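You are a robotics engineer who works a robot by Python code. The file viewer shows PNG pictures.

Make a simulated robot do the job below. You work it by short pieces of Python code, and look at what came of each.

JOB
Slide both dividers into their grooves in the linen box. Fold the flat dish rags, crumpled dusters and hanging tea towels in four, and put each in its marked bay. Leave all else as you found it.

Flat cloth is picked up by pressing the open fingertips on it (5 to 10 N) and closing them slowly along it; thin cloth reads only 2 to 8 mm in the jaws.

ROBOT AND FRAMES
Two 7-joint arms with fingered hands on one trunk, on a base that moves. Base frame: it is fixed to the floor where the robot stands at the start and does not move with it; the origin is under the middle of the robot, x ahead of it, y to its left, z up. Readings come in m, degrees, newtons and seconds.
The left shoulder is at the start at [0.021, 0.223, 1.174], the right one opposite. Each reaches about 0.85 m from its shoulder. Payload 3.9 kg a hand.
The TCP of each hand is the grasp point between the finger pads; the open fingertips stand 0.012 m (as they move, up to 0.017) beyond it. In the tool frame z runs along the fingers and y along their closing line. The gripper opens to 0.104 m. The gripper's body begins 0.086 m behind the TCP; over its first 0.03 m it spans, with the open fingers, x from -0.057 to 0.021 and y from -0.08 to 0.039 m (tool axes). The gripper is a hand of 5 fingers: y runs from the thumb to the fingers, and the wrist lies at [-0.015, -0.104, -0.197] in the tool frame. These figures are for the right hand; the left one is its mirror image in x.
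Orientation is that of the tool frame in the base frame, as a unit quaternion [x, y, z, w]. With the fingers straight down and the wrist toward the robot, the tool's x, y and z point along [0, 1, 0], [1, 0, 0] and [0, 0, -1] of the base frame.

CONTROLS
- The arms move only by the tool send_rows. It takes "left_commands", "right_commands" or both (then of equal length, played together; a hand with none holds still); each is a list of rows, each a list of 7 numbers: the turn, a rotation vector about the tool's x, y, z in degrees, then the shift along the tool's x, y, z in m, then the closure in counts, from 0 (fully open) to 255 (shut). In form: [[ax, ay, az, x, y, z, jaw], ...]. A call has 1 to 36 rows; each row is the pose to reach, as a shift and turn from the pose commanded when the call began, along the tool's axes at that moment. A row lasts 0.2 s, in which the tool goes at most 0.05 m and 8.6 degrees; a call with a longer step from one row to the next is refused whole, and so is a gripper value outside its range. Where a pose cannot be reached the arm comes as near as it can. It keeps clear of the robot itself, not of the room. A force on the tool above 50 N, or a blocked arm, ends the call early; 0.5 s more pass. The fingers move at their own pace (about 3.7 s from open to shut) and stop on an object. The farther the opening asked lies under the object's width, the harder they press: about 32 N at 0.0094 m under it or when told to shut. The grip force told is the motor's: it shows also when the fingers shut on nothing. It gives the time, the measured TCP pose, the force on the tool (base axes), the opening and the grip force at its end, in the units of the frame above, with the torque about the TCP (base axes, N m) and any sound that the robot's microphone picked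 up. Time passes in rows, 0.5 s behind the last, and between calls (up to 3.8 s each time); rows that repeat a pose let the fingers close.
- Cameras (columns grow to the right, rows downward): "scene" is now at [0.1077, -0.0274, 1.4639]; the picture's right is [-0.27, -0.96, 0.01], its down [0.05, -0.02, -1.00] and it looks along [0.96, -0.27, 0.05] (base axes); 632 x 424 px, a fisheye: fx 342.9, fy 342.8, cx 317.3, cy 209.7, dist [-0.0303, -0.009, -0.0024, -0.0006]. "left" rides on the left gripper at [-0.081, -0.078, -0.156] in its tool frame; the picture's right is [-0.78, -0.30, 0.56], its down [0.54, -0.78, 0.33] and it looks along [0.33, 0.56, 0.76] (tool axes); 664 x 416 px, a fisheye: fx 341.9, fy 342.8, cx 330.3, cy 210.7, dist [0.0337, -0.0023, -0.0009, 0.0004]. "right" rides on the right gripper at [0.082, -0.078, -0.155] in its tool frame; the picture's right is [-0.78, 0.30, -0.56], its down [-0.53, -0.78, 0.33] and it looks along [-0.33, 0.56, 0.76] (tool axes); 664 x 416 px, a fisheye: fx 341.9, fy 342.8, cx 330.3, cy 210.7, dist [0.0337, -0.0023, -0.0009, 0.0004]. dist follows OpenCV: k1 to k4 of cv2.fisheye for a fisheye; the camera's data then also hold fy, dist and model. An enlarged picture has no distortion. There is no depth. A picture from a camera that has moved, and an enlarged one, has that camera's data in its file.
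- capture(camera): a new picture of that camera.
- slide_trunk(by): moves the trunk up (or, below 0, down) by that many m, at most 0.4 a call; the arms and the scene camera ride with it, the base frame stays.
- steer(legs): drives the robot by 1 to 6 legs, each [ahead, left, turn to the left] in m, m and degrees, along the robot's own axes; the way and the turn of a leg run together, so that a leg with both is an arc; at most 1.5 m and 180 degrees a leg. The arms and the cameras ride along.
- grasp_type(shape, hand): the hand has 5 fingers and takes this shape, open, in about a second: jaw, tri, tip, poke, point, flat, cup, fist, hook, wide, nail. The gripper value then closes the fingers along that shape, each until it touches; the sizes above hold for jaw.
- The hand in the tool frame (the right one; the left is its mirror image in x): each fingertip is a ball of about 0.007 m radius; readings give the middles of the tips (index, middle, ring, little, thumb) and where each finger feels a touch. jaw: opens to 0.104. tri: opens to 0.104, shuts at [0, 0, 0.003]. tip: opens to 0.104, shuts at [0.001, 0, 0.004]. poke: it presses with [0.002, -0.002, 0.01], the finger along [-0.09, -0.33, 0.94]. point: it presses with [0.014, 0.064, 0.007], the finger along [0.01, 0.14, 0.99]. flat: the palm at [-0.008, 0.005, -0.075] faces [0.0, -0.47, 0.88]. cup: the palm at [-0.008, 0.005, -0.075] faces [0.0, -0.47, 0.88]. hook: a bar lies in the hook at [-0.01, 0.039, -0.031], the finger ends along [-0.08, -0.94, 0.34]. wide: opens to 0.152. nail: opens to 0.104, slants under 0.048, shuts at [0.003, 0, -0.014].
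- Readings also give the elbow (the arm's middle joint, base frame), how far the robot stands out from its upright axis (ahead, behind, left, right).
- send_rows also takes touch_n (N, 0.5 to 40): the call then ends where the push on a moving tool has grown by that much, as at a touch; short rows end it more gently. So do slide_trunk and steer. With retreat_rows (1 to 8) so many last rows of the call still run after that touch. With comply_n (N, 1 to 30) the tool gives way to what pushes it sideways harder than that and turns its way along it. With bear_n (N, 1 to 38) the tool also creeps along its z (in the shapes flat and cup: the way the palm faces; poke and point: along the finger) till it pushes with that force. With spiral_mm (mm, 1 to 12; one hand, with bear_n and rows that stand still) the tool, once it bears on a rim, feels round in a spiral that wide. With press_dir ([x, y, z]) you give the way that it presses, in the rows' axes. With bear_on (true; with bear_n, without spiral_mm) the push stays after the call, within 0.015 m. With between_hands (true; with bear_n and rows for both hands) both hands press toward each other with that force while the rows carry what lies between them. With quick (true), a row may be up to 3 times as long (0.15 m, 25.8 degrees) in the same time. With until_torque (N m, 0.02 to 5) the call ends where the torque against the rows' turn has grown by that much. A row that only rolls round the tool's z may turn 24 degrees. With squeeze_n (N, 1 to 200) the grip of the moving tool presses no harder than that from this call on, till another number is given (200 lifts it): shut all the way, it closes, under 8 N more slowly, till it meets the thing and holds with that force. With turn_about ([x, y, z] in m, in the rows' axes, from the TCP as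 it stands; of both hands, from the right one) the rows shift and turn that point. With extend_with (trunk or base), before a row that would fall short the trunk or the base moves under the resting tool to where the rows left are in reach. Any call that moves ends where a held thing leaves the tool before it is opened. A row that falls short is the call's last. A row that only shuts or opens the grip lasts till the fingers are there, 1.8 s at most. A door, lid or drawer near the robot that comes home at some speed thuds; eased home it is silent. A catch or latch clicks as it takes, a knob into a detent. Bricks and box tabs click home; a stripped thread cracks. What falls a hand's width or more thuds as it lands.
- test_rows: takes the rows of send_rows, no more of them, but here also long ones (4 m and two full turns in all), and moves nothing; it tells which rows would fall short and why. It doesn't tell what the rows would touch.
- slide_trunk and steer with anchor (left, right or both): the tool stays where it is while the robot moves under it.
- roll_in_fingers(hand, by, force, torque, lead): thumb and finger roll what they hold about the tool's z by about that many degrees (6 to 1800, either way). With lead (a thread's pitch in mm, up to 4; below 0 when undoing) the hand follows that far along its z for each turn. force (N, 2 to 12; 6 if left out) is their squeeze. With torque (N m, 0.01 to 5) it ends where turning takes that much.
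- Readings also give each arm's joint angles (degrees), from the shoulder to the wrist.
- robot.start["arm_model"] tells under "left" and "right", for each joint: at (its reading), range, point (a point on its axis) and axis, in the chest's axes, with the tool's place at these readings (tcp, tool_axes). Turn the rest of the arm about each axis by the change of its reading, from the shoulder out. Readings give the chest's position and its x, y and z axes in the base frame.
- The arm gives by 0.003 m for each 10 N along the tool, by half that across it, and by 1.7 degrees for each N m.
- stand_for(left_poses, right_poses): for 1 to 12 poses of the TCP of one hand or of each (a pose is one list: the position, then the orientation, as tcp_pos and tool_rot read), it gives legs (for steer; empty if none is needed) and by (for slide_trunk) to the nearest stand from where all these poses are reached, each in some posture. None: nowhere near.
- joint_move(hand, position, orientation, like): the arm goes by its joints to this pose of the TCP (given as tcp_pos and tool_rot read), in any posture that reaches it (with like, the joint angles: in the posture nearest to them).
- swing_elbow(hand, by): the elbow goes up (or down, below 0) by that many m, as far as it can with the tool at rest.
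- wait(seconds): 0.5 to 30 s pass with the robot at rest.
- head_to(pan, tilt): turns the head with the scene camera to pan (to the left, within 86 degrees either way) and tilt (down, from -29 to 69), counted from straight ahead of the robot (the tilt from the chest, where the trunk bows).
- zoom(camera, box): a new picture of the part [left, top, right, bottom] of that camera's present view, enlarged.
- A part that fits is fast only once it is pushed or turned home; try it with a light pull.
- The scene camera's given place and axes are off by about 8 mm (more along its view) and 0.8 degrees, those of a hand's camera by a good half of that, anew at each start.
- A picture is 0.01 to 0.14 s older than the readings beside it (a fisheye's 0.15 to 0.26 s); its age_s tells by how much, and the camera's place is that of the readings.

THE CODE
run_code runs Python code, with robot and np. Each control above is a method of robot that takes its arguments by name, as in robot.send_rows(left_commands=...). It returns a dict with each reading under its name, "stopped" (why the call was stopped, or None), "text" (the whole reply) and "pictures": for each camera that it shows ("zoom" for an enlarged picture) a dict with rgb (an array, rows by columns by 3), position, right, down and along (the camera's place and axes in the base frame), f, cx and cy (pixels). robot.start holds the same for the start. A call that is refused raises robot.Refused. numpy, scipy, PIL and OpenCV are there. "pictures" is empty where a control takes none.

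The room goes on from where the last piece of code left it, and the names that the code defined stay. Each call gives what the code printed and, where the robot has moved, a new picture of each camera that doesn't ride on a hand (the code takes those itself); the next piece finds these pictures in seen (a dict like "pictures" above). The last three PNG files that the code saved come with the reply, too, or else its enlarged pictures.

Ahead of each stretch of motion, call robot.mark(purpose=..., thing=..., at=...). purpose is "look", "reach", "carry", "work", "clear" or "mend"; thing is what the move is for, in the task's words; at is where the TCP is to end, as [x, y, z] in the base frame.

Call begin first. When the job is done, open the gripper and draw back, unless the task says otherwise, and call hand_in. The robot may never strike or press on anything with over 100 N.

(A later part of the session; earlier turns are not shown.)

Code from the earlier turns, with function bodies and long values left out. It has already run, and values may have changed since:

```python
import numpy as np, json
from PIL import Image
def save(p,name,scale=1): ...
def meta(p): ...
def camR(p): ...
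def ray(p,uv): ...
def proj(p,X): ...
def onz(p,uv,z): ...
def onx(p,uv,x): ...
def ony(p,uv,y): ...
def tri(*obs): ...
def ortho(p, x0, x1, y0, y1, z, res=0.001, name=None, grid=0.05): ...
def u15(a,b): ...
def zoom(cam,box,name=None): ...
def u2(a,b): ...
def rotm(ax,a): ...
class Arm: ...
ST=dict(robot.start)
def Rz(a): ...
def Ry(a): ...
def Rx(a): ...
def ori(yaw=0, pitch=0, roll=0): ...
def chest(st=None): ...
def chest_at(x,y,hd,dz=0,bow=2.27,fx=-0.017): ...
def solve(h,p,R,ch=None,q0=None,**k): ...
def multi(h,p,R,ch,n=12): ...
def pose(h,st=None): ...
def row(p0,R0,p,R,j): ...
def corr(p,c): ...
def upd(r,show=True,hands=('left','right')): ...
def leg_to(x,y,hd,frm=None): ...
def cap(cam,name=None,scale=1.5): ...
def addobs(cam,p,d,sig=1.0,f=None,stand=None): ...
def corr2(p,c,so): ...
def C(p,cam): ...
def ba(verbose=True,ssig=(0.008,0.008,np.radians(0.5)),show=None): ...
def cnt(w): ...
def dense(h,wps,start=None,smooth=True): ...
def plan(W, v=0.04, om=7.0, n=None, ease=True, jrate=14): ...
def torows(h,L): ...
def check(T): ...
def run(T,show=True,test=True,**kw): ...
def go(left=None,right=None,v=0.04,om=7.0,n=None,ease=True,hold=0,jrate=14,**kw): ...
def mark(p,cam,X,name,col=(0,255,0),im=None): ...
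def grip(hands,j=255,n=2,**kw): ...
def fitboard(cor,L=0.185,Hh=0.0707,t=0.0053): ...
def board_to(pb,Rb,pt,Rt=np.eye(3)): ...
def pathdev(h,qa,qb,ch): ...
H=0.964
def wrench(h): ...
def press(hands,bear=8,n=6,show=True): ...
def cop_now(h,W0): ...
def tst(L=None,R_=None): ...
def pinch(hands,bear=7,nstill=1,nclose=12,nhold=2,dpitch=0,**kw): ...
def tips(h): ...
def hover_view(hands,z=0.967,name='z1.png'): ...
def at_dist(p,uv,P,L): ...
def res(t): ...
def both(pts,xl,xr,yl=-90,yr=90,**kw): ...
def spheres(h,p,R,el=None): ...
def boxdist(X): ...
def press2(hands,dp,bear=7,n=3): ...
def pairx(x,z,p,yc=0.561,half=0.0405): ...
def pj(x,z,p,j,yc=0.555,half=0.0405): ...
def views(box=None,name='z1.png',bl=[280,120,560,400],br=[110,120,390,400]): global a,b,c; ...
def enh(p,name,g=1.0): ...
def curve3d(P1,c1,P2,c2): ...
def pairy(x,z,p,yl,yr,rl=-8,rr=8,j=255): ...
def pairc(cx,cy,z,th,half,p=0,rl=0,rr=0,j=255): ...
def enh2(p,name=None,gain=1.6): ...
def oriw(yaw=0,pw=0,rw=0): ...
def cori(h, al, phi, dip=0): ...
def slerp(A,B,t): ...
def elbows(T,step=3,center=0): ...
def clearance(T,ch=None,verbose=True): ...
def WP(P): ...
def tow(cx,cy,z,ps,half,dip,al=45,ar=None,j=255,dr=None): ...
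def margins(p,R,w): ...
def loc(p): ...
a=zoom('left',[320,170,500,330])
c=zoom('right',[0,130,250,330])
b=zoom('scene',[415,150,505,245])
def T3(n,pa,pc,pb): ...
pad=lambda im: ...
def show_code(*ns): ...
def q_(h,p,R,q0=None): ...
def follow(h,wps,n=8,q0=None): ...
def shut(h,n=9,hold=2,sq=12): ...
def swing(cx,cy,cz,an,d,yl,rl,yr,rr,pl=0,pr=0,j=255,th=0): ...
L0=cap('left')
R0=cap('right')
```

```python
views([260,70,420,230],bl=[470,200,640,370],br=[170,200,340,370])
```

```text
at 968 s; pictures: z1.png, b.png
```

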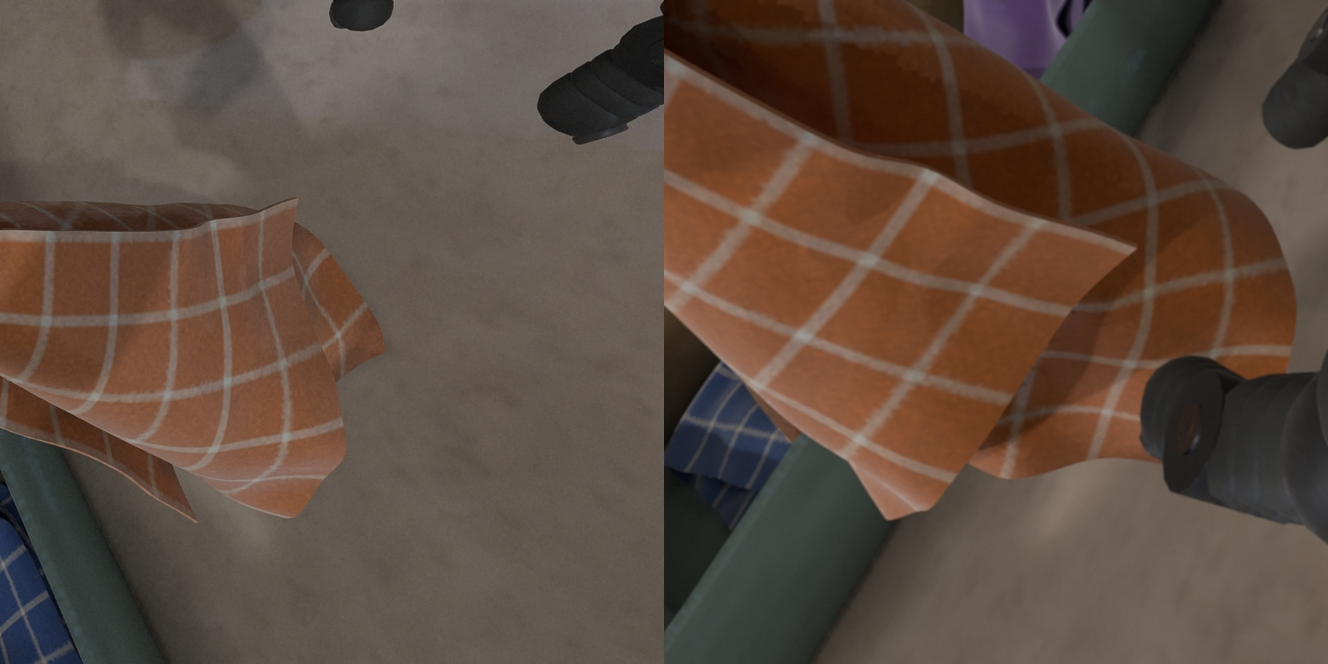

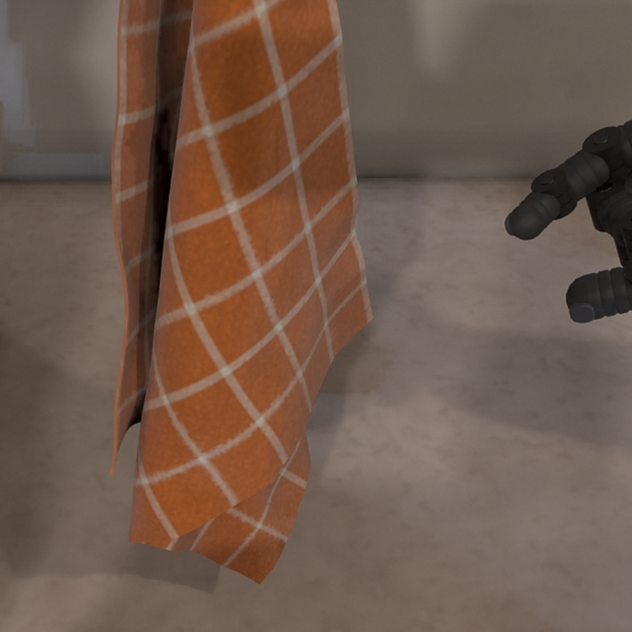

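```python
A_,C_,B_=C(a,'left'),C(c,'right'),C(b,'scene')
C4=T3('C4',(297,198),(1137-664,248),(372,319))
e9=T3('e9',(262,213),(1034-664,222),(364,282))
e8=T3('e8',(213,224),(930-664,174),(354,233))
e7=T3('e7',(175,235),(808-664,139),(353,186))
g91=T3('g9_1',(262,286),(977-664,290),(327,324))
g81=T3('g8_1',(222,304),(872-664,260),(318,281))
g92=T3('g9_2',(283,363),(914-664,376),(300,372))
b1=T3('b1',(293,270),(1069-664,314),(333,358))
T3('C3',(384,352),None,(261,585))
T3('back',(210,208),(1058-664,132),None)
```

```text
C4 [0.7143 0.2192 1.1316] [0.0015, 0.0016, 0.002]
e9 [0.7056 0.225  1.1544] [0.0018, 0.0016, 0.0014]
e8 [0.7008 0.2314 1.1779] [0.001, 0.0011, 0.0008]
e7 [0.6925 0.2343 1.2015] [0.0015, 0.0012, 0.0005]
g9_1 [0.6894 0.2407 1.1466] [0.0009, 0.0012, 0.0004]
g8_1 [0.6823 0.246  1.1694] [0.0009, 0.0011, 0.0003]
g9_2 [0.6684 0.252  1.1403] [0.0013, 0.0012, 0.0002]
b1 [0.697  0.2362 1.1252] [0.001, 0.0019, 0.0013]
C3 [0.6974 0.2636 1.0008] [0.0001, 0.0001]
back [0.7229 0.2367 1.1523] [0.0037, 0.0037]
at 968 s; pictures: none, as the robot has not moved
```

```python
def depth_from_grid(P,uvs,s=0.0262):
    o,_=ray(P,uvs[0]); ds=[ray(P,u)[1] for u in uvs]
    return o,ds,[round(s/np.linalg.norm(ds[i]-ds[0]),3) for i in range(1,len(ds))]
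o,ds,dd=depth_from_grid(C_,[(977-664,290),(872-664,260),(1034-664,222),(914-664,376),(1069-664,314)]); print(dd,np.linalg.norm(g91-o),o)
for uvs in ([(1058,132),(958,152),(1066,222),(1115,124)],[(1150,297),(1222,280),(1150,203),(1130,368),(1075,310)],[(958,152),(845,148),(950,38),(1058,132)]):
    o,ds,dd=depth_from_grid(C_,[(u-664,v) for u,v in uvs]); print(dd,[ (o+d_*ds[0]).round(3).tolist() for d_ in (0.29,0.31,0.33)])
# far silhouette by two views
print(curve3d(A_,[(60,202),(130,203),(200,205),(250,210),(310,230),(345,272)],C_,[(900-664,0),(1020-664,68),(1130-664,133),(1240-664,190),(1280-664,232),(1296-664,300)]))
```

```text
[np.float64(0.307), np.float64(0.375), np.float64(0.328), np.float64(0.341)] 0.27148849072087383 [0.6544 0.0179 1.2978]
[np.float64(0.319), np.float64(0.348), np.float64(0.548)] [[0.731, 0.252, 1.144], [0.736, 0.268, 1.133], [0.742, 0.284, 1.123]]
[np.float64(0.427), np.float64(0.337), np.float64(0.445), np.float64(0.422)] [[0.709, 0.231, 1.109], [0.713, 0.246, 1.096], [0.717, 0.261, 1.083]]
[np.float64(0.301), np.float64(0.278), np.float64(0.319)] [[0.715, 0.264, 1.156], [0.719, 0.281, 1.147], [0.723, 0.298, 1.137]]
[([0.7338, 0.2654, 1.189], 0.0), ([0.7424, 0.2617, 1.1439], 0.0001), ([0.7558, 0.2599, 1.0834], 0.0001), ([0.7537, 0.2522, 1.0577], 0.0), ([0.7374, 0.241, 1.0509], 0.0012), ([0.7293, 0.2442, 1.0443], 0.0111)]
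at 968 s; pictures: none, as the robot has not moved
```

```python
Rr=ori(38,0,78); P=np.array([0.6927,0.239,1.1463])-0.002*Rr[:,1]-0.002*Rr[:,2]; j=cnt(0.03)
Wr=[(P-0.05*Rr[:,2],ori(34,0,76),j),(P,Rr,j)]
T=plan({'right':Wr},v=0.02); o=clearance(T); elbows(T,4); assert o[:,0].min()>0.02 and o[:,4].min()>0.05
robot.mark(purpose='mend',thing='orange dish rag, take the neighbouring corner alone',at=P.tolist())
r=run(T)
views([260,70,420,230],bl=[470,200,640,370],br=[230,180,400,350])
```

```text
rows 8 hands 0.158 (row 0, spheres 11/11) box 0.233 (row 7) top 0.115 wall 0.320 ik 0.0000
right
   0 [0.715 0.156 1.162] [ 85.  57. -74.  94. 136. -41.  26.] [ 0.411 -0.211  1.165] 0.0
   4 [0.721 0.204 1.156] [ 80.  40. -68.  72. 148. -62.  10.] [ 0.477 -0.142  1.137] 0.0
   7 [0.692 0.236 1.147] [ 78.  39. -68.  78. 149. -58.  11.] [ 0.477 -0.141  1.126] 0.0
t 970.2 stopped: None base [0.2043, 0.2769, -0.3] chest [0.1807, 0.2764, 1.1855]
  right [0.6921 0.2363 1.1479] ypr [38.1  0.1 78. ] F [0.4, -1.3, 0.1] M [-0.03, 0.0, -0.02] w 0.0301 g 0.2 q [72.4, 37.2, -58.9, 78.7, 140.3, -60.7, 15.7] el [0.476, -0.131, 1.104]
  | right joints allow a turn about the tool's z of: [110.0, -90.0]
at 971 s; pictures: scene, z1.png, b.png
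```

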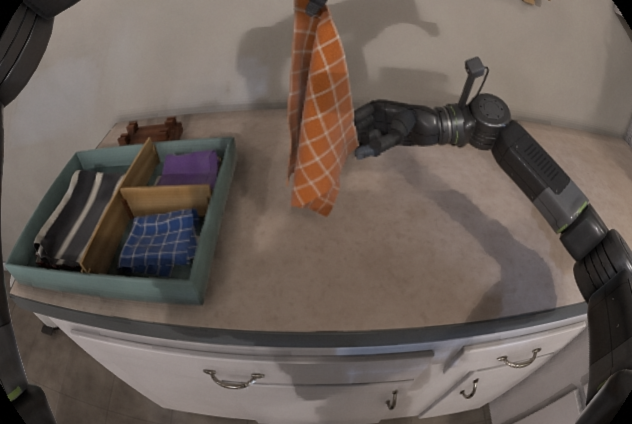

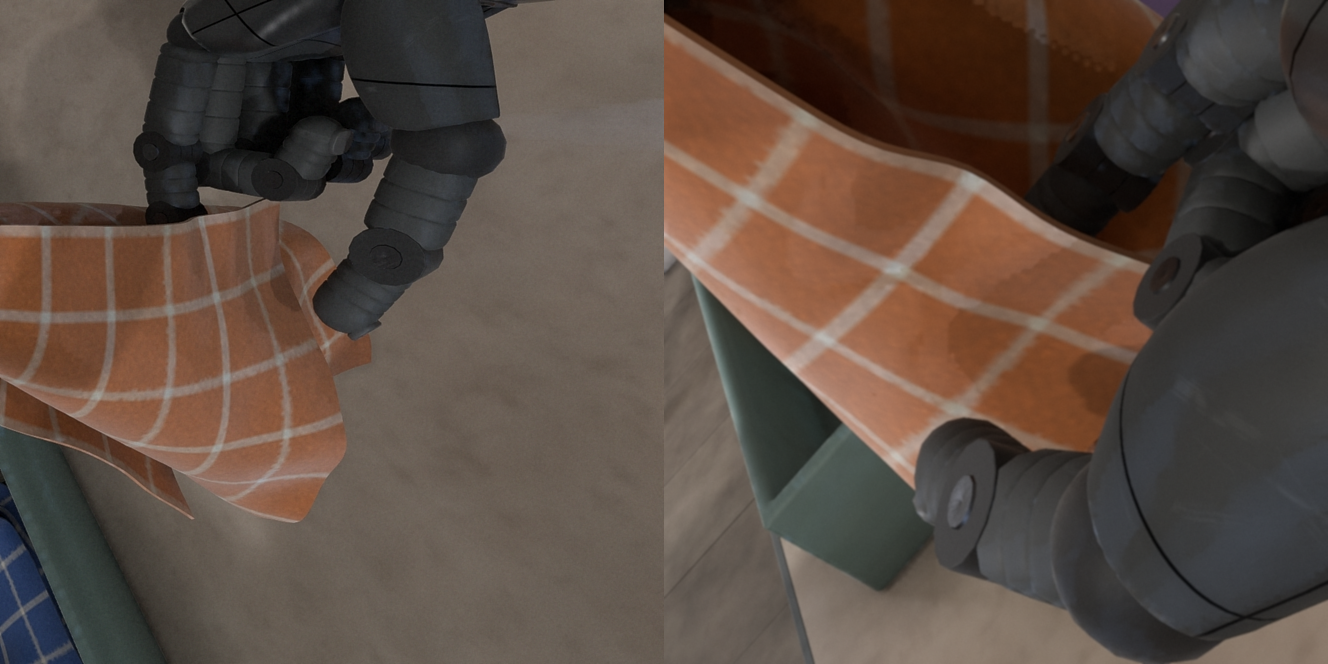

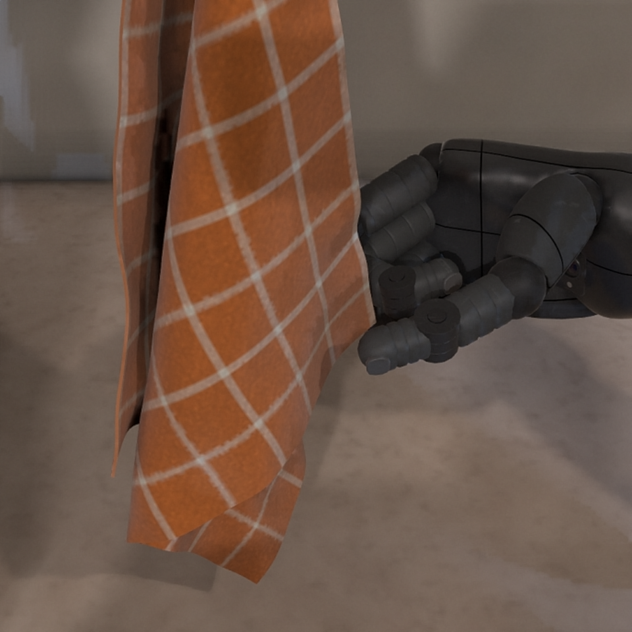

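```python
r=shut('right',n=7,hold=3)
views([260,70,420,230],bl=[470,200,640,370],br=[230,180,400,350])
print(ST['right_fingertips'][0],ST['right_fingertips'][4])
```

```text
t 974.8 stopped: None base [0.2043, 0.2769, -0.3] chest [0.1808, 0.2764, 1.1855]
  right [0.6927 0.236  1.1474] ypr [38.1  0.1 78. ] F [0.3, -1.2, 0.2] M [-0.03, 0.0, -0.04] w 0.0077 g 11.8 q [72.4, 37.2, -58.9, 78.6, 140.3, -60.8, 15.6] el [0.476, -0.131, 1.104]
  | left_mean force: [0.31, -0.46, -0.41]
  | right_mean force: [0.48, -1.24, 0.11]
  | right joints allow a turn about the tool's z of: [110.0, -90.0]
[0.0026, 0.0056, 0.0015] [-0.0003, -0.0069, 0.0018]
at 976 s; pictures: scene, z1.png, b.png
```

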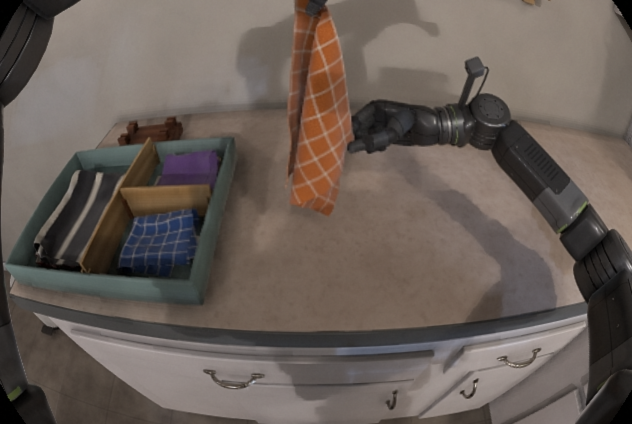

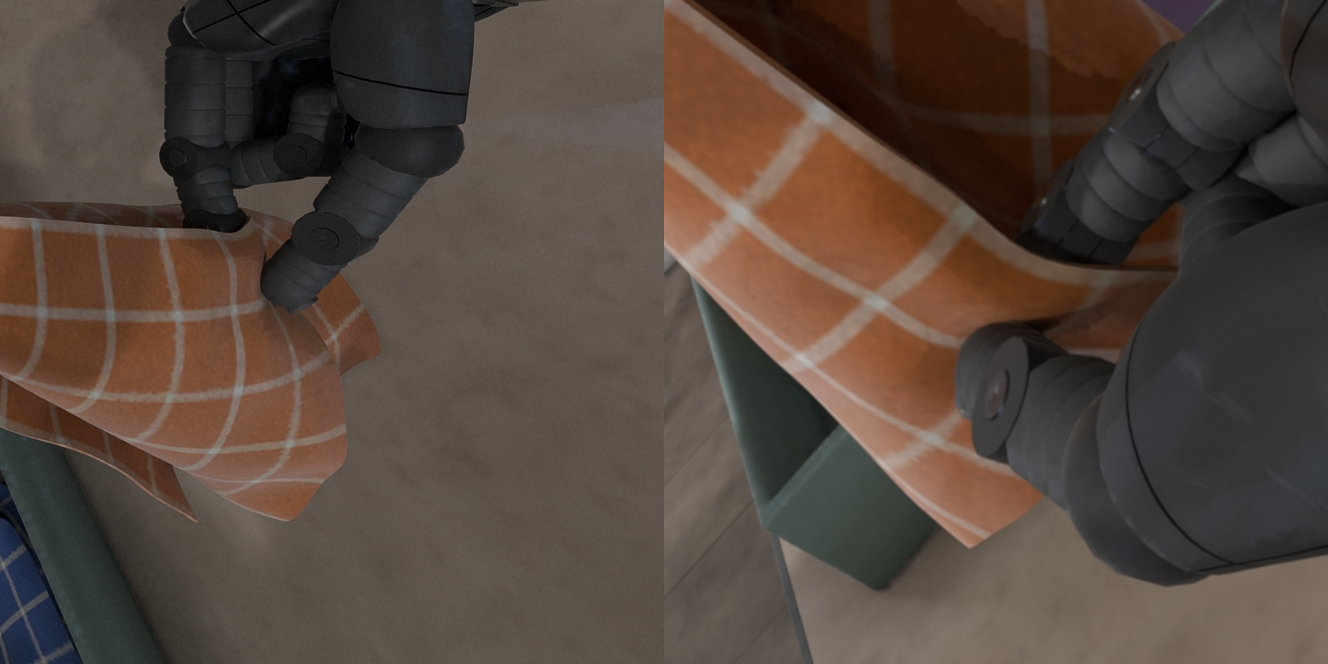

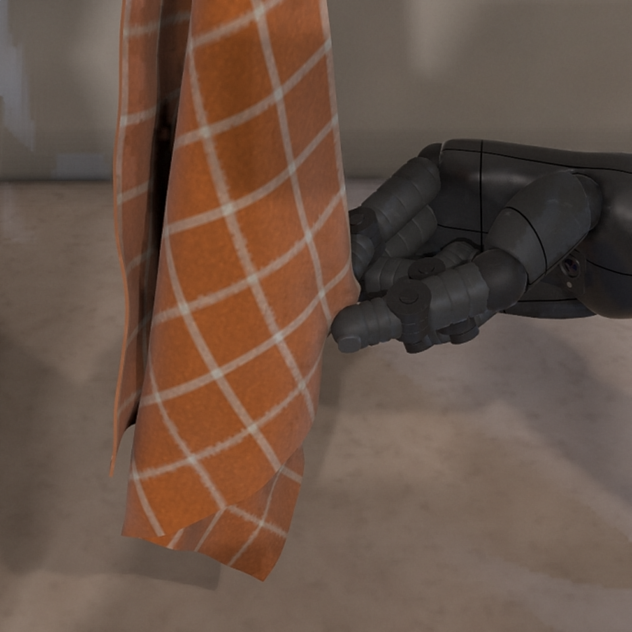

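```python
def foldpath(hc,th,hf,rl=-8,rr=10):
    u=np.array([np.cos(np.radians(th)),np.sin(np.radians(th))]); s0=np.array(hc)-0.045*u
    out=[(0.0,1.199,0),(0.025,1.183,-1),(0.048,1.171,-2),(0.078,1.157,-4),(0.112,1.139,-6),(0.145,1.114,-8),(0.168,1.09,-6)]
    back=[(0.15,1.07,2),(0.115,1.045,14),(0.085,1.015,24),(0.069,0.992,30)]
    f=lambda L:[pairc(*(s0+d*u),z,th,hf,p,rl,rr) for d,z,p in L]
    return f(out),f(back)
for th,hc in ((-45,(0.646,0.274)),(-45,(0.646,0.20)),(-35,(0.64,0.24)),(-35,(0.64,0.18))):
    Po,Pb=foldpath(hc,th,0.101); c0=(Po[0][0][0]+Po[0][1][0])/2
    P0=[swing(0.69,0.265,1.25,40,0.199,-8,10,15,48,8,0),pairc(c0[0]+0.02,c0[1]-0.01,1.245,th*0.7,0.1005,0,-8,12)]
    W=WP(P0+Po+Pb); T=plan(W,v=0.025,om=6); print(th,hc); o=clearance(T)
    print(tst(W['left'],W['right'])[:300])
```

```text
-45 (0.646, 0.274)
rows 36 hands 0.037 (row 20, spheres 11/11) box 0.019 (row 35) top 0.027 wall 0.264 ik 0.0000
every row is in reach
-45 (0.646, 0.2)
rows 36 hands 0.037 (row 20, spheres 11/11) box 0.036 (row 35) top 0.027 wall 0.264 ik 0.0000
every row is in reach
-35 (0.64, 0.24)
rows 35 hands 0.037 (row 19, spheres 11/11) box 0.031 (row 34) top 0.027 wall 0.272 ik 0.0000
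every row is in reach
-35 (0.64, 0.18)
rows 35 hands 0.037 (row 19, spheres 11/11) box 0.038 (row 34) top 0.027 wall 0.272 ik 0.0015
every row is in reach
at 980 s; pictures: scene
```

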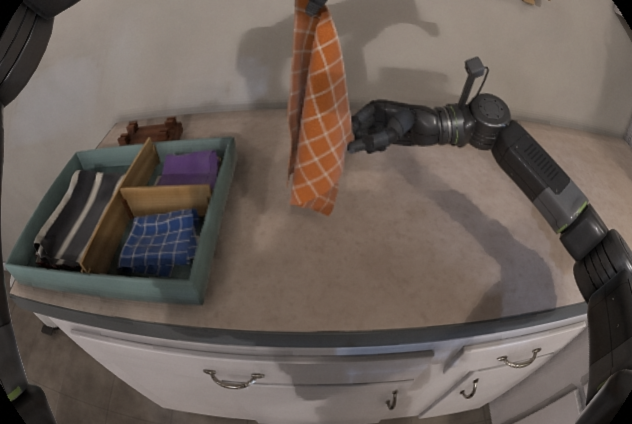

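```python
th=-45; hc=(0.648,0.225); Po,Pb=foldpath(hc,th,0.1015); c0=(Po[0][0][0]+Po[0][1][0])/2
P0=[swing(0.68,0.26,1.252,45,0.199,-14,12,12,52,8,0,th=-15),swing(0.645,0.258,1.25,15,0.2,-32,-2,-22,24,3,0,th=-33),pairc(c0[0],c0[1],1.222,th,0.1015,0,-8,10)]
T=plan(WP(P0),v=0.02,om=5); o=clearance(T); elbows(T,8); assert o[:,0].min()>0.02
for h in T: T[h]+=[T[h][-1]]*2
robot.mark(purpose='mend',thing='orange dish rag, hang it open by one edge',at=P0[-1][1][0].tolist())
r=run(T)
L0=cap('left'); R0=cap('right')
Image.fromarray(np.hstack([L0['rgb'],R0['rgb']]).astype(np.uint8)).save('z1.png')
```

```text
rows 24 hands 0.038 (row 23, spheres 11/11) box 0.200 (row 23) top 0.097 wall 0.348 ik 0.0000
left
   0 [0.7   0.289 1.339] [137.   6. -92.  75.  77. -99.  53.] [0.454 0.512 1.416] 0.0
   8 [0.698 0.329 1.321] [131.  21. -85.  84.  84. -90.  45.] [0.463 0.599 1.383] 0.0
   16 [0.698 0.339 1.28 ] [121.  31. -78.  86.  95. -81.  31.] [0.476 0.648 1.329] 0.0
   23 [0.688 0.329 1.222] [111.  33. -76.  87. 103. -77.  17.] [0.491 0.659 1.283] 0.0
right
   0 [0.692 0.233 1.149] [ 73.  39. -59.  81. 139. -59.  17.] [ 0.473 -0.139  1.108] 0.0
   8 [0.659 0.191 1.184] [ 98.  58. -75. 112. 100. -48.  64.] [ 0.407 -0.214  1.208] 0.0
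   16 [0.598 0.177 1.224] [124.  46. -81. 124.  86. -88. 108.] [ 0.42  -0.17   1.316] 0.0
   23 [0.544 0.185 1.222] [ 135.   27.  -86.  118.  102. -112.  134.] [ 0.438 -0.078  1.39 ] 0.0
t 986.9 stopped: None base [0.2043, 0.2769, -0.3] chest [0.18, 0.2781, 1.1861]
  left [0.6883 0.3282 1.2216] ypr [-45.1   0.3  -8.2] F [0.2, -0.3, -0.1] M [0.04, 0.03, -0.01] w 0.0088 g 11.4 q [110.3, 32.5, -74.9, 86.7, 102.7, -77.2, 17.5] el [0.491, 0.659, 1.282]
  right [0.5448 0.1855 1.2223] ypr [-44.8  -0.1   9.9] F [-0.1, -0.4, 0.0] M [0.06, 0.01, 0.01] w 0.0074 g 12.5 q [144.8, 26.9, -96.7, 118.1, 106.0, -102.7, 131.4] el [0.4, -0.077, 1.424]
  | left_mean force: [0.13, -0.58, 0.02]
  | right_mean force: [-0.13, -0.36, 0.04]
  | left joints allow a turn about the tool's z of: [80.0, -140.0]
  | right joints allow a turn about the tool's z of: [80.0, -280.0]
at 987 s; pictures: scene, z1.png
```

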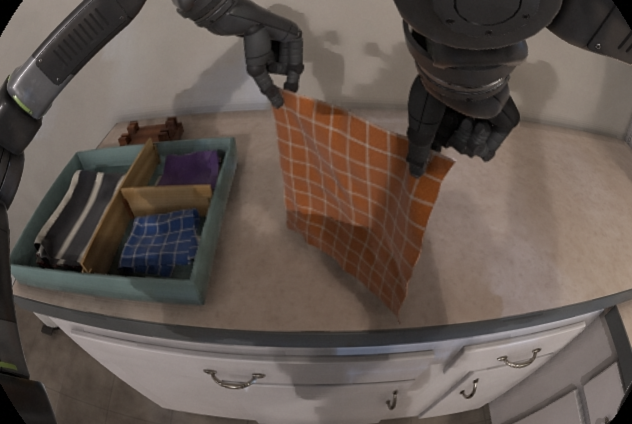

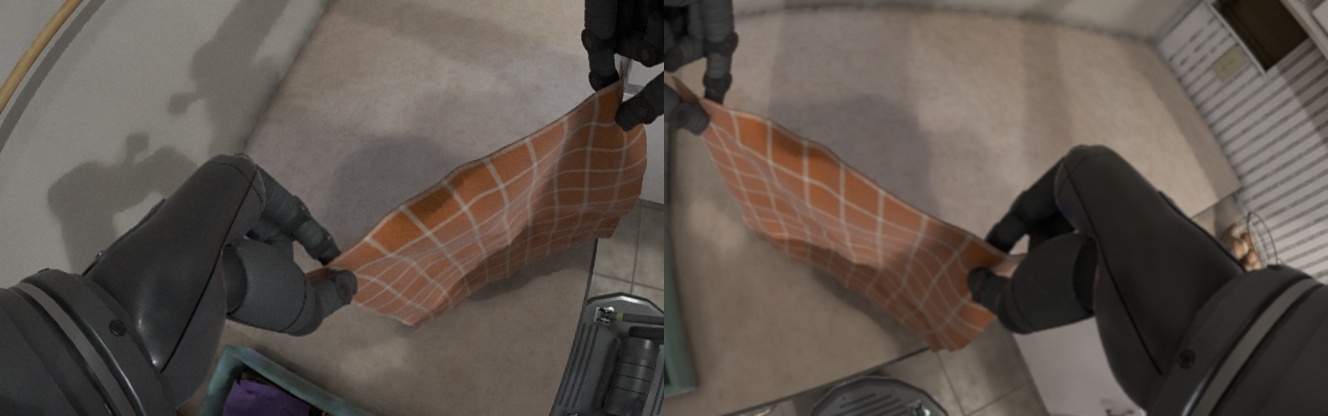

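```python
views([235,80,485,330],bl=[290,40,664,360],br=[0,50,374,370]); print(a['rgb'].shape,c['rgb'].shape)
```

```text
(664, 664, 3) (664, 664, 3)
at 992 s; pictures: z1.png, b.png
```

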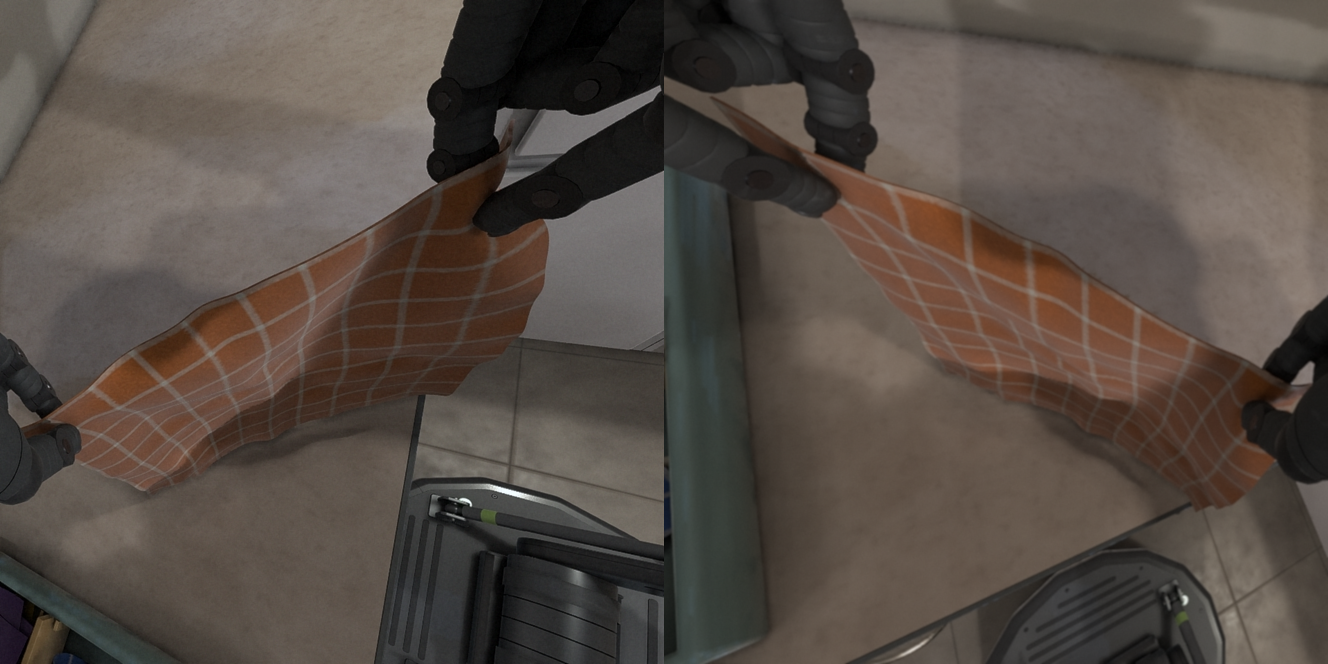

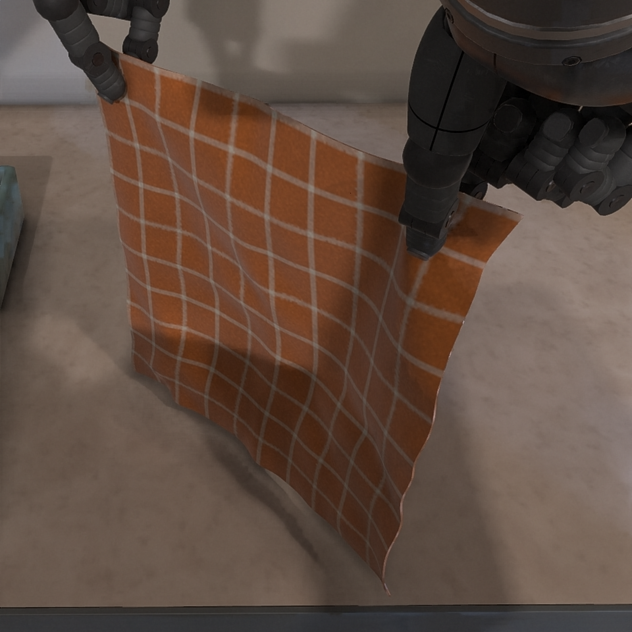

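```python
A_,C_,B_=C(a,'left'),C(c,'right'),C(b,'scene')
u=np.array([np.cos(np.radians(th)),np.sin(np.radians(th)),0]); e=np.array([-u[1],u[0],0]); cc=(pose('left')[0]+pose('right')[0])/2
loc=lambda X:np.round([(X-cc)@u,(X-cc)@e,X[2]],4)
BL=T3('BL',(148,493),(944-664,374),(134,375)); BR=T3('BR',(452,396),(1200-664,511),(388,595))
TL=T3('TL',None,(711-664,96),None) if False else None
TR=T3('TR',(513,117),None,(521,217))
print(loc(BL),loc(BR),loc(TR),np.linalg.norm(BL-BR),cc)
o_,d_=ray(C_,(711-664,96)); 
for t in (0.25,0.26,0.27,0.28): print(loc(o_+t*d_))
tl1=T3('tl1',(88,389),(868-664,173),(158,69)); tr8=T3('t7',(370,228),(1139-664,308),(315,135)); print(loc(tl1),loc(tr8))
```

```text
BL [0.6976 0.3369 0.9712] [0.0036, 0.0046, 0.0015]
BR [0.4965 0.1767 1.0019] [0.0011, 0.0007, 0.0007]
TR [0.5437 0.152  1.2297] [0.0001, 0.0001]
[0.0007 0.1139 0.9712] [-0.0282 -0.1416  1.0019] [ 0.0226 -0.1257  1.2297] 0.25894017256373814 [0.6165 0.2569 1.222 ]
[-0.0025  0.1278  1.2385]
[0.0007 0.1349 1.2322]
[0.004 0.142 1.226]
[0.0072 0.149  1.2197]
tl1 [0.6705 0.3078 1.237 ] [0.0006, 0.0052, 0.0046]
t7 [0.5845 0.2335 1.2516] [0.0072, 0.0087, 0.0066]
[0.0021 0.0741 1.237 ] [-0.0062 -0.0392  1.2516]
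at 992 s; pictures: none, as the robot has not moved
```

```python
hf=0.1025
def pr2(d,z,p,dzr=0,c0=cc,th_=None,de=0,hf_=None,j=255):
    L,R_=pairc(*(c0+d*u+de*e)[:2],z,th if th_ is None else th_,hf if hf_ is None else hf_,p,-8,10,j)
    return L,(R_[0]+np.array([0,0,dzr]),R_[1],R_[2])
out=[(0.02,1.214,0,-0.004),(0.04,1.201,-1,-0.008),(0.065,1.187,-2,-0.008),(0.095,1.172,-4,-0.008),(0.13,1.152,-6,-0.006),(0.163,1.127,-7,-0.004),(0.188,1.098,-5,-0.002)]
Po=[pr2(*w) for w in out]
T=plan(WP(Po),v=0.016); o=clearance(T); assert o[:,0].min()>0.02
robot.mark(purpose='mend',thing='orange dish rag, first fold anew',at=Po[-1][1][0].tolist())
r=run(T)
views([250,110,500,330],bl=[290,60,664,416],br=[0,60,374,416])
```

```text
rows 17 hands 0.039 (row 0, spheres 11/11) box 0.166 (row 16) top 0.152 wall 0.246 ik 0.0000
t 996.9 stopped: None base [0.2043, 0.2769, -0.3] chest [0.1811, 0.2762, 1.186]
  left [0.8216 0.1968 1.0972] ypr [-45.1  -5.2  -7.5] F [0.4, -0.8, 0.0] M [0.11, 0.05, -0.02] w 0.0089 g 11.9 q [100.5, -4.5, -80.1, 32.4, 97.3, -71.3, -5.2] el [0.541, 0.453, 1.238]
  right [0.6766 0.0512 1.0955] ypr [-45.4  -5.   10.1] F [0.0, -0.3, 0.1] M [0.06, 0.04, 0.0] w 0.0074 g 12.4 q [126.1, 47.3, -111.3, 113.8, 79.3, -87.2, 112.2] el [0.415, -0.175, 1.312]
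  | left joints allow a turn about the tool's z of: [10.0, -60.0]
  | right joints allow a turn about the tool's z of: [100.0, -250.0]
at 998 s; pictures: scene, z1.png, b.png
```

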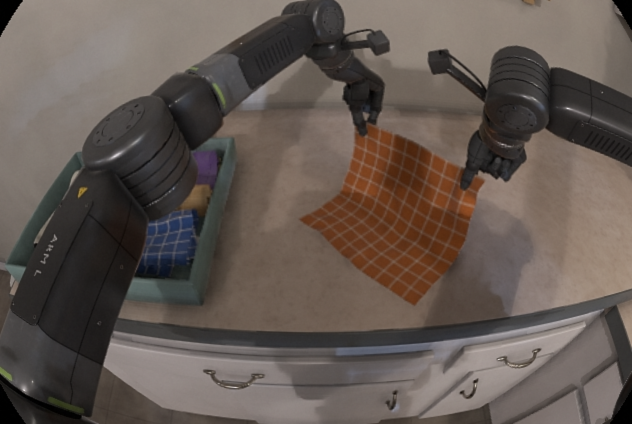

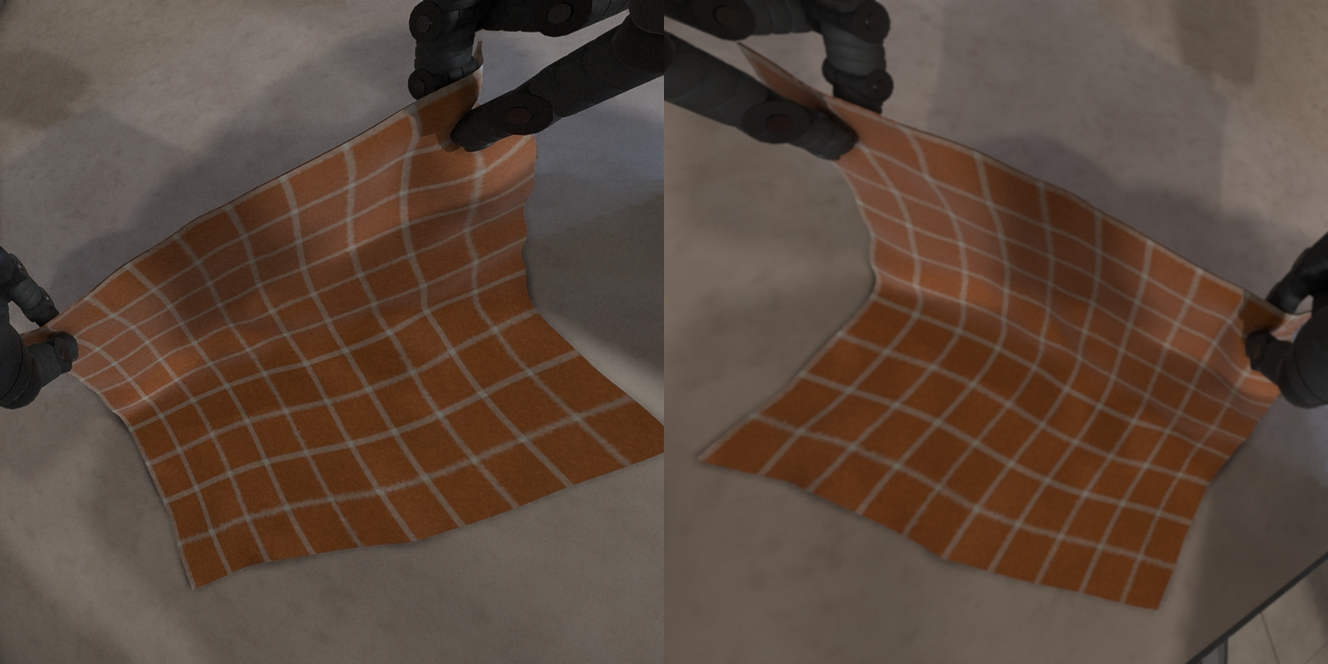

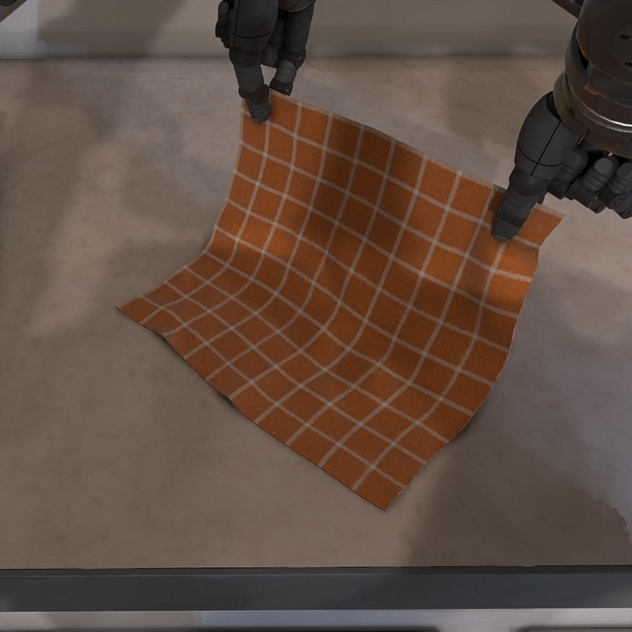

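```python
A_,C_,B_=C(a,'left'),C(c,'right'),C(b,'scene')
NL=T3('NL',(192,590),(696-664,461),(117,307)); NR=T3('NR',None,(1160-664,610),(387,512))
for P_,uv in ((A_,(192,590)),(C_,(32,461)),(B_,(117,307)),(C_,(496,610)),(B_,(387,512))): X=onz(P_,uv,H+0.003); print(X.round(4),loc(X))
print(loc(NL),loc(NR),np.linalg.norm(NL-NR))
TR=T3('TR',(482,41),None,(565,217)); print('TR',loc(TR),loc(pose('right')[0]))
o_,d_=ray(C_,(738-664,42))
for t in (0.25,0.26,0.27): print(loc(o_+t*d_),loc(pose('left')[0]))
for n,pa,pc,pb in (('top1',(90,297),(857-664,108),(298,102)),('top2',(128,265),(905-664,126),(331,112)),('top3',(175,236),(973-664,151),(362,126)),('top4',(226,207),(1040-664,181),(393,139)),('top5',(284,177),(1097-664,212),(426,157)),('top6',(346,144),(1151-664,242),(459,171)),('top7',(410,104),(1201-664,266),(496,187)),
 ('L4',(132,430),(868-664,303),(206,253)),('L3',(149,462),(840-664,334),(186,266)),('R3',(577,352),(1208-664,484),(444,443)),('R4',(535,310),(1246-664,441),(474,414))):
    X=T3(n,pa,pc,pb); print('      ',loc(X))
```

```text
NL [0.7264 0.3148 0.9706] [0.0011, 0.0011, 0.0007]
NR [0.5429 0.1366 0.9692] [0.001, 0.001]
[0.7275 0.3163 0.967 ] [0.0364 0.1205 0.967 ]
[0.7261 0.3175 0.967 ] [0.0346 0.1204 0.967 ]
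[0.7297 0.3144 0.967 ] [0.0393 0.1207 0.967 ]
[0.5424 0.1376 0.967 ] [ 0.0319 -0.1368  0.967 ]
[0.5439 0.1349 0.967 ] [ 0.0348 -0.1376  0.967 ]
[0.0367 0.1187 0.9706] [ 0.0329 -0.1371  0.9692] 0.255783873016747
TR [0.6777 0.0174 1.0995] [0.0, 0.0]
TR [ 0.2126 -0.126   1.0995] [ 0.1879 -0.103   1.0955]
[0.1884 0.1282 1.1145] [0.1875 0.1025 1.0972]
[0.1911 0.1354 1.1081] [0.1875 0.1025 1.0972]
[0.1937 0.1426 1.1017] [0.1875 0.1025 1.0972]
top1 [0.7972 0.1776 1.1217] [0.0037, 0.0071, 0.0061]
       [0.1838 0.0717 1.1217]
top2 [0.7818 0.1603 1.1263] [0.0045, 0.0116, 0.0109]
       [0.1852 0.0486 1.1263]
top3 [0.7682 0.142  1.1241] [0.0038, 0.0139, 0.0127]
       [0.1885 0.026  1.1241]
top4 [0.7537 0.1236 1.1212] [0.0035, 0.0143, 0.0124]
       [0.1912 0.0027 1.1212]
top5 [0.7372 0.1052 1.1171] [0.0045, 0.0161, 0.0131]
       [ 0.1926 -0.0219  1.1171]
top6 [0.7201 0.0873 1.1153] [0.0053, 0.0159, 0.0121]
       [ 0.1931 -0.0466  1.1153]
top7 [0.704  0.0675 1.1128] [0.0068, 0.0168, 0.0117]
       [ 0.1957 -0.0721  1.1128]
L4 [0.7897 0.2407 0.9738] [0.0026, 0.0032, 0.0021]
       [0.1338 0.111  0.9738]
L3 [0.7734 0.2568 0.9724] [0.0014, 0.0014, 0.0002]
       [0.111  0.1109 0.9724]
R3 [0.5898 0.0934 0.9766] [0.0129, 0.01, 0.0048]
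       [ 0.0966 -0.1345  0.9766]
R4 [0.607  0.0685 0.984 ] [0.0198, 0.0168, 0.0034]
       [ 0.1265 -0.1399  0.984 ]
at 998 s; pictures: none, as the robot has not moved
```

```python
back=[(0.17,1.088,2,-0.002),(0.132,1.068,12,-0.005),(0.095,1.038,21,-0.007),(0.072,1.010,26,-0.008),(0.060,0.996,28,-0.008)]
Pb=[pr2(d,z,p,de=de,th_=-45-0.8*min(1,(i+1)/3),hf_=0.1028) for i,(d,z,p,de) in enumerate(back)]
T=plan(WP(Pb),v=0.016,om=4); o=clearance(T); assert o[:,0].min()>0.02 and o[:,3].min()>0.012
robot.mark(purpose='mend',thing='orange dish rag, first fold anew',at=Pb[-1][1][0].tolist())
r=run(T)
views([270,150,480,330],bl=[290,40,664,400],br=[0,40,374,400])
```

```text
rows 13 hands 0.040 (row 0, spheres 11/11) box 0.040 (row 12) top 0.033 wall 0.250 ik 0.0004
t 1002.0 stopped: None base [0.2043, 0.2769, -0.3] chest [0.1804, 0.2785, 1.1862]
  left [0.7269 0.2795 0.9969] ypr [-45.4  28.   -8.4] F [0.1, -0.2, -0.1] M [0.0, 0.0, 0.0] w 0.0088 g 11.6 q [77.9, 41.3, -83.8, 104.5, 57.6, -26.1, 31.9] el [0.473, 0.7, 1.125]
  right [0.5796 0.1359 0.9961] ypr [-45.4  28.    9.8] F [-0.9, -0.2, 0.1] M [0.04, -0.05, 0.05] w 0.0074 g 12.0 q [115.3, 8.9, -125.3, 136.0, 62.7, -114.3, 170.5] el [0.521, 0.018, 1.305]
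  | left joints allow a turn about the tool's z of: [0.0, -160.0]
  | right joints allow a turn about the tool's z of: [0.0, -20.0]
at 1003 s; pictures: scene, z1.png, b.png
```

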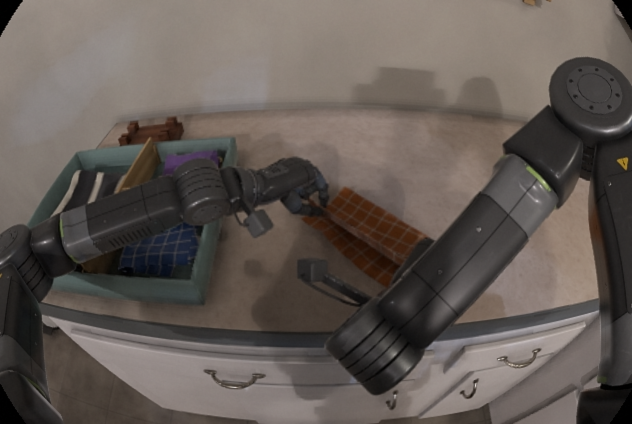

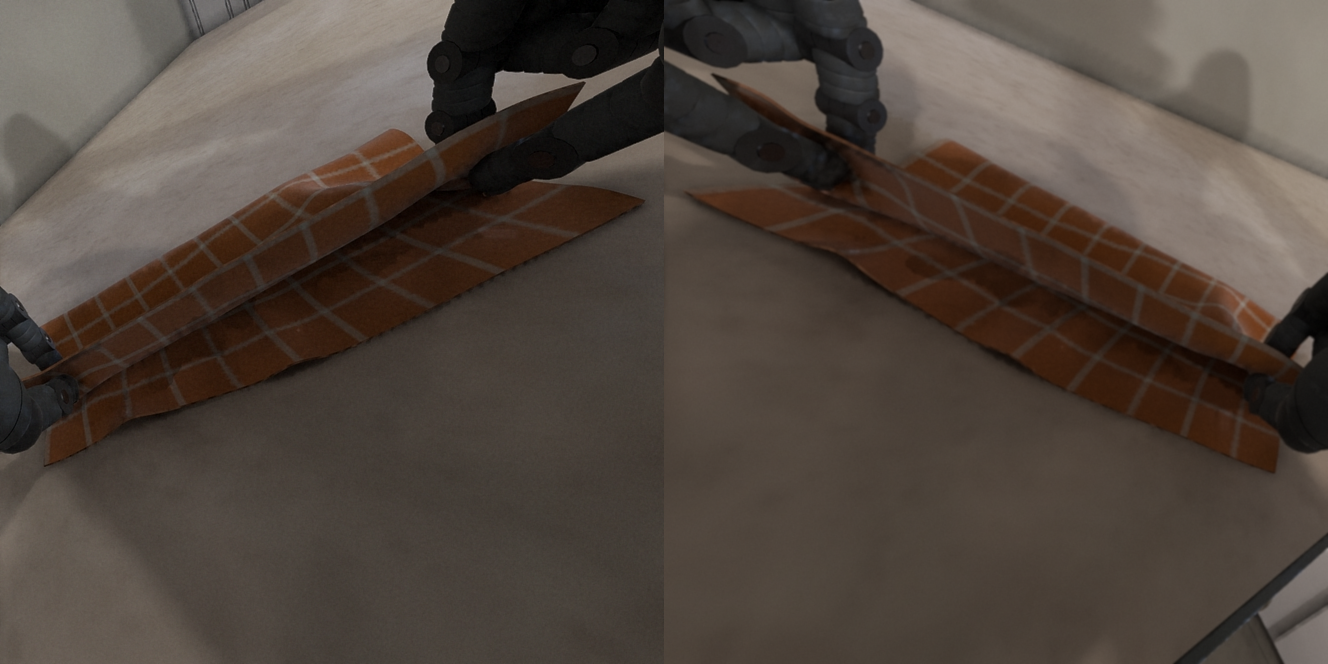

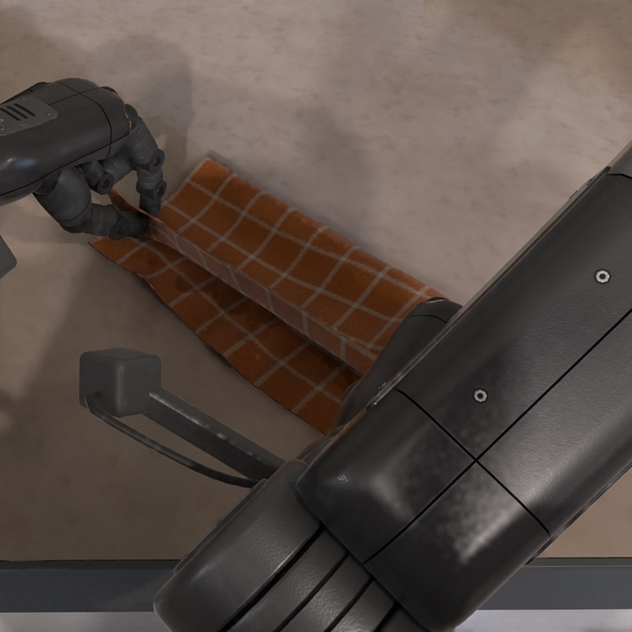

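```python
A_,C_,B_=C(a,'left'),C(c,'right'),C(b,'scene')
X=T3('NL',(44,465),(686-664,194),(89,243)); print(loc(X))
X=T3('NR',(645,201),(1277-664,473),None); print(loc(X))
X=T3('TL',None,(711-664,74),(107,186)); print(loc(X))
X=T3('foldL',None,(945-664,140),(209,157)); print(loc(X))
for n,uv in (('L line a',(189,181)),('L line b',(168,203)),('n a1',(217,196)),('n b1',(195,219)),('n a4',(309,245)),('n b4',(287,272)),('n a6',(364,303))):
    print(n,loc(onz(B_,uv,0.975)),loc(onz(B_,uv,0.980)))
o_,d_=ray(A_,(585,82))
for t in (0.25,0.26,0.27): print('TR',loc(o_+t*d_),loc(pose('right')[0]))
print('foldR',loc(onz(A_,(395,128),0.978)),loc(onz(A_,(395,128),0.985)))
print(loc(pose('left')[0]))
b3=zoom('scene',[290,175,380,245],'b.png')
```

```text
NL [0.7277 0.3147 0.9682] [0.0014, 0.0031, 0.0017]
[0.0377 0.1195 0.9682]
NR [0.5415 0.138  0.9658] [0.0013, 0.0013]
[ 0.031  -0.1371  0.9658]
TL [0.7372 0.3044 1.0112] [0.0042, 0.0042]
[0.0517 0.1189 1.0112]
foldL [0.8172 0.23   0.9705] [0.003, 0.003]
[0.1609 0.1229 0.9705]
L line a [0.1279 0.1092 0.975 ] [0.1236 0.1055 0.98  ]
L line b [0.1006 0.104  0.975 ] [0.0966 0.1004 0.98  ]
n a1 [0.1299 0.0845 0.975 ] [0.1255 0.0811 0.98  ]
n b1 [0.1018 0.0799 0.975 ] [0.0978 0.0765 0.98  ]
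n a4 [0.1362 0.0095 0.975 ] [0.1318 0.007  0.98  ]
n b4 [0.1067 0.0048 0.975 ] [0.1026 0.0023 0.98  ]
n a6 [ 0.1194 -0.0455  0.975 ] [ 0.1151 -0.0474  0.98  ]
TR [ 0.0537 -0.139   1.0098] [ 0.0594 -0.1117  0.9961]
TR [ 0.0595 -0.146   1.0056] [ 0.0594 -0.1117  0.9961]
TR [ 0.0654 -0.1531  1.0015] [ 0.0594 -0.1117  0.9961]
foldR [ 0.1511 -0.1506  0.978 ] [ 0.1385 -0.1409  0.985 ]
[0.062  0.094  0.9969]
at 1007 s; pictures: b.png
```

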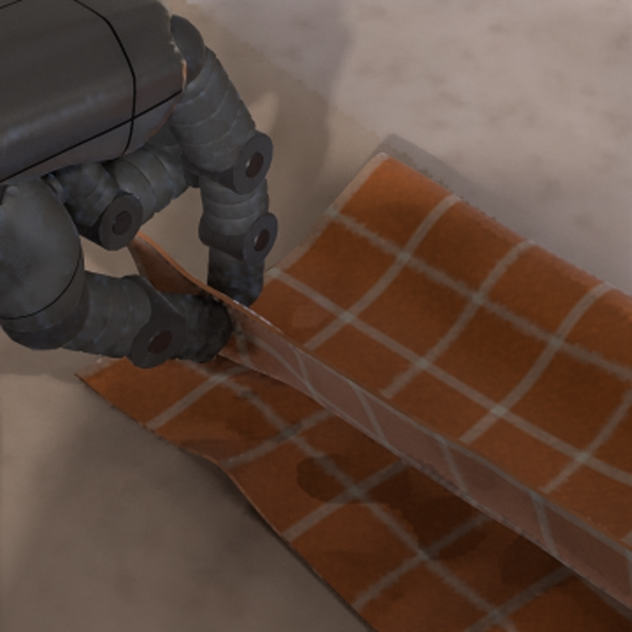

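```python
j=cnt(0.028)
P1=[pr2(0.069,0.991,25,de=-0.008,th_=-45.4,hf_=0.1028)]
robot.mark(purpose='mend',thing='orange dish rag, first fold anew',at=P1[-1][1][0].tolist())
r=go(left=[P1[0][0]],right=[P1[0][1]],v=0.008,om=3)
P2=[pr2(0.069,0.993,25,de=-0.008,th_=-45.4,hf_=0.1028,j=j),pr2(0.056,1.002,22,de=-0.008,th_=-45,hf_=0.104,j=cnt(0.034)),pr2(0.046,1.025,14,de=-0.008,th_=-43,hf_=0.105,j=cnt(0.036)),pr2(0.06,1.075,2,de=-0.008,th_=-30,hf_=0.108,j=cnt(0.036))]
T=plan(WP(P2),v=0.016,om=5); o=clearance(T); assert o[:,0].min()>0.02 and o[:,3].min()>0.012
robot.mark(purpose='clear',thing='orange dish rag',at=P2[-1][1][0].tolist())
r=run(T,squeeze_n=15)
views([270,150,480,330],bl=[290,100,664,416],br=[0,100,374,416])
```

```text
t 1008.2 stopped: None base [0.2043, 0.2769, -0.3] chest [0.1804, 0.2784, 1.1862]
  left [0.7324 0.2749 0.9903] ypr [-45.7  25.1  -7.9] F [0.0, -0.3, 0.0] M [0.02, 0.01, 0.0] w 0.0088 g 12.5 q [79.8, 39.1, -85.4, 102.0, 60.8, -28.1, 30.0] el [0.482, 0.69, 1.131]
  right [0.5862 0.1298 0.9904] ypr [-45.6  24.9  10.3] F [-1.0, -0.1, 0.2] M [0.04, -0.05, 0.06] w 0.0074 g 12.5 q [115.7, 12.5, -125.9, 136.0, 60.5, -110.7, 168.2] el [0.517, -0.002, 1.306]
  | left joints allow a turn about the tool's z of: [0.0, -160.0]
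  | right joints allow a turn about the tool's z of: [0.0, -20.0]
rows 14 hands 0.041 (row 5, spheres 11/11) box 0.047 (row 0) top 0.031 wall 0.357 ik 0.0000
t 1012.6 stopped: None base [0.2043, 0.2769, -0.3] chest [0.1804, 0.2776, 1.1854]
  left [0.708  0.302  1.0752] ypr [-29.8   2.1  -8.3] F [0.1, -0.4, -0.4] M [0.03, -0.01, 0.0] w 0.035 g 0.1 q [100.2, 34.0, -86.4, 101.1, 78.4, -61.9, 44.8] el [0.501, 0.666, 1.227]
  right [0.5992 0.1161 1.0758] ypr [-29.9   2.2   9.9] F [-0.3, -0.2, 0.0] M [0.04, -0.02, -0.01] w 0.0331 g 0.1 q [128.5, 44.1, -111.3, 134.6, 72.9, -86.2, 121.8] el [0.42, -0.161, 1.327]
  | left joints allow a turn about the tool's z of: [120.0, -160.0]
  | right joints allow a turn about the tool's z of: [100.0, -270.0]
at 1013 s; pictures: scene, z1.png, b.png
```

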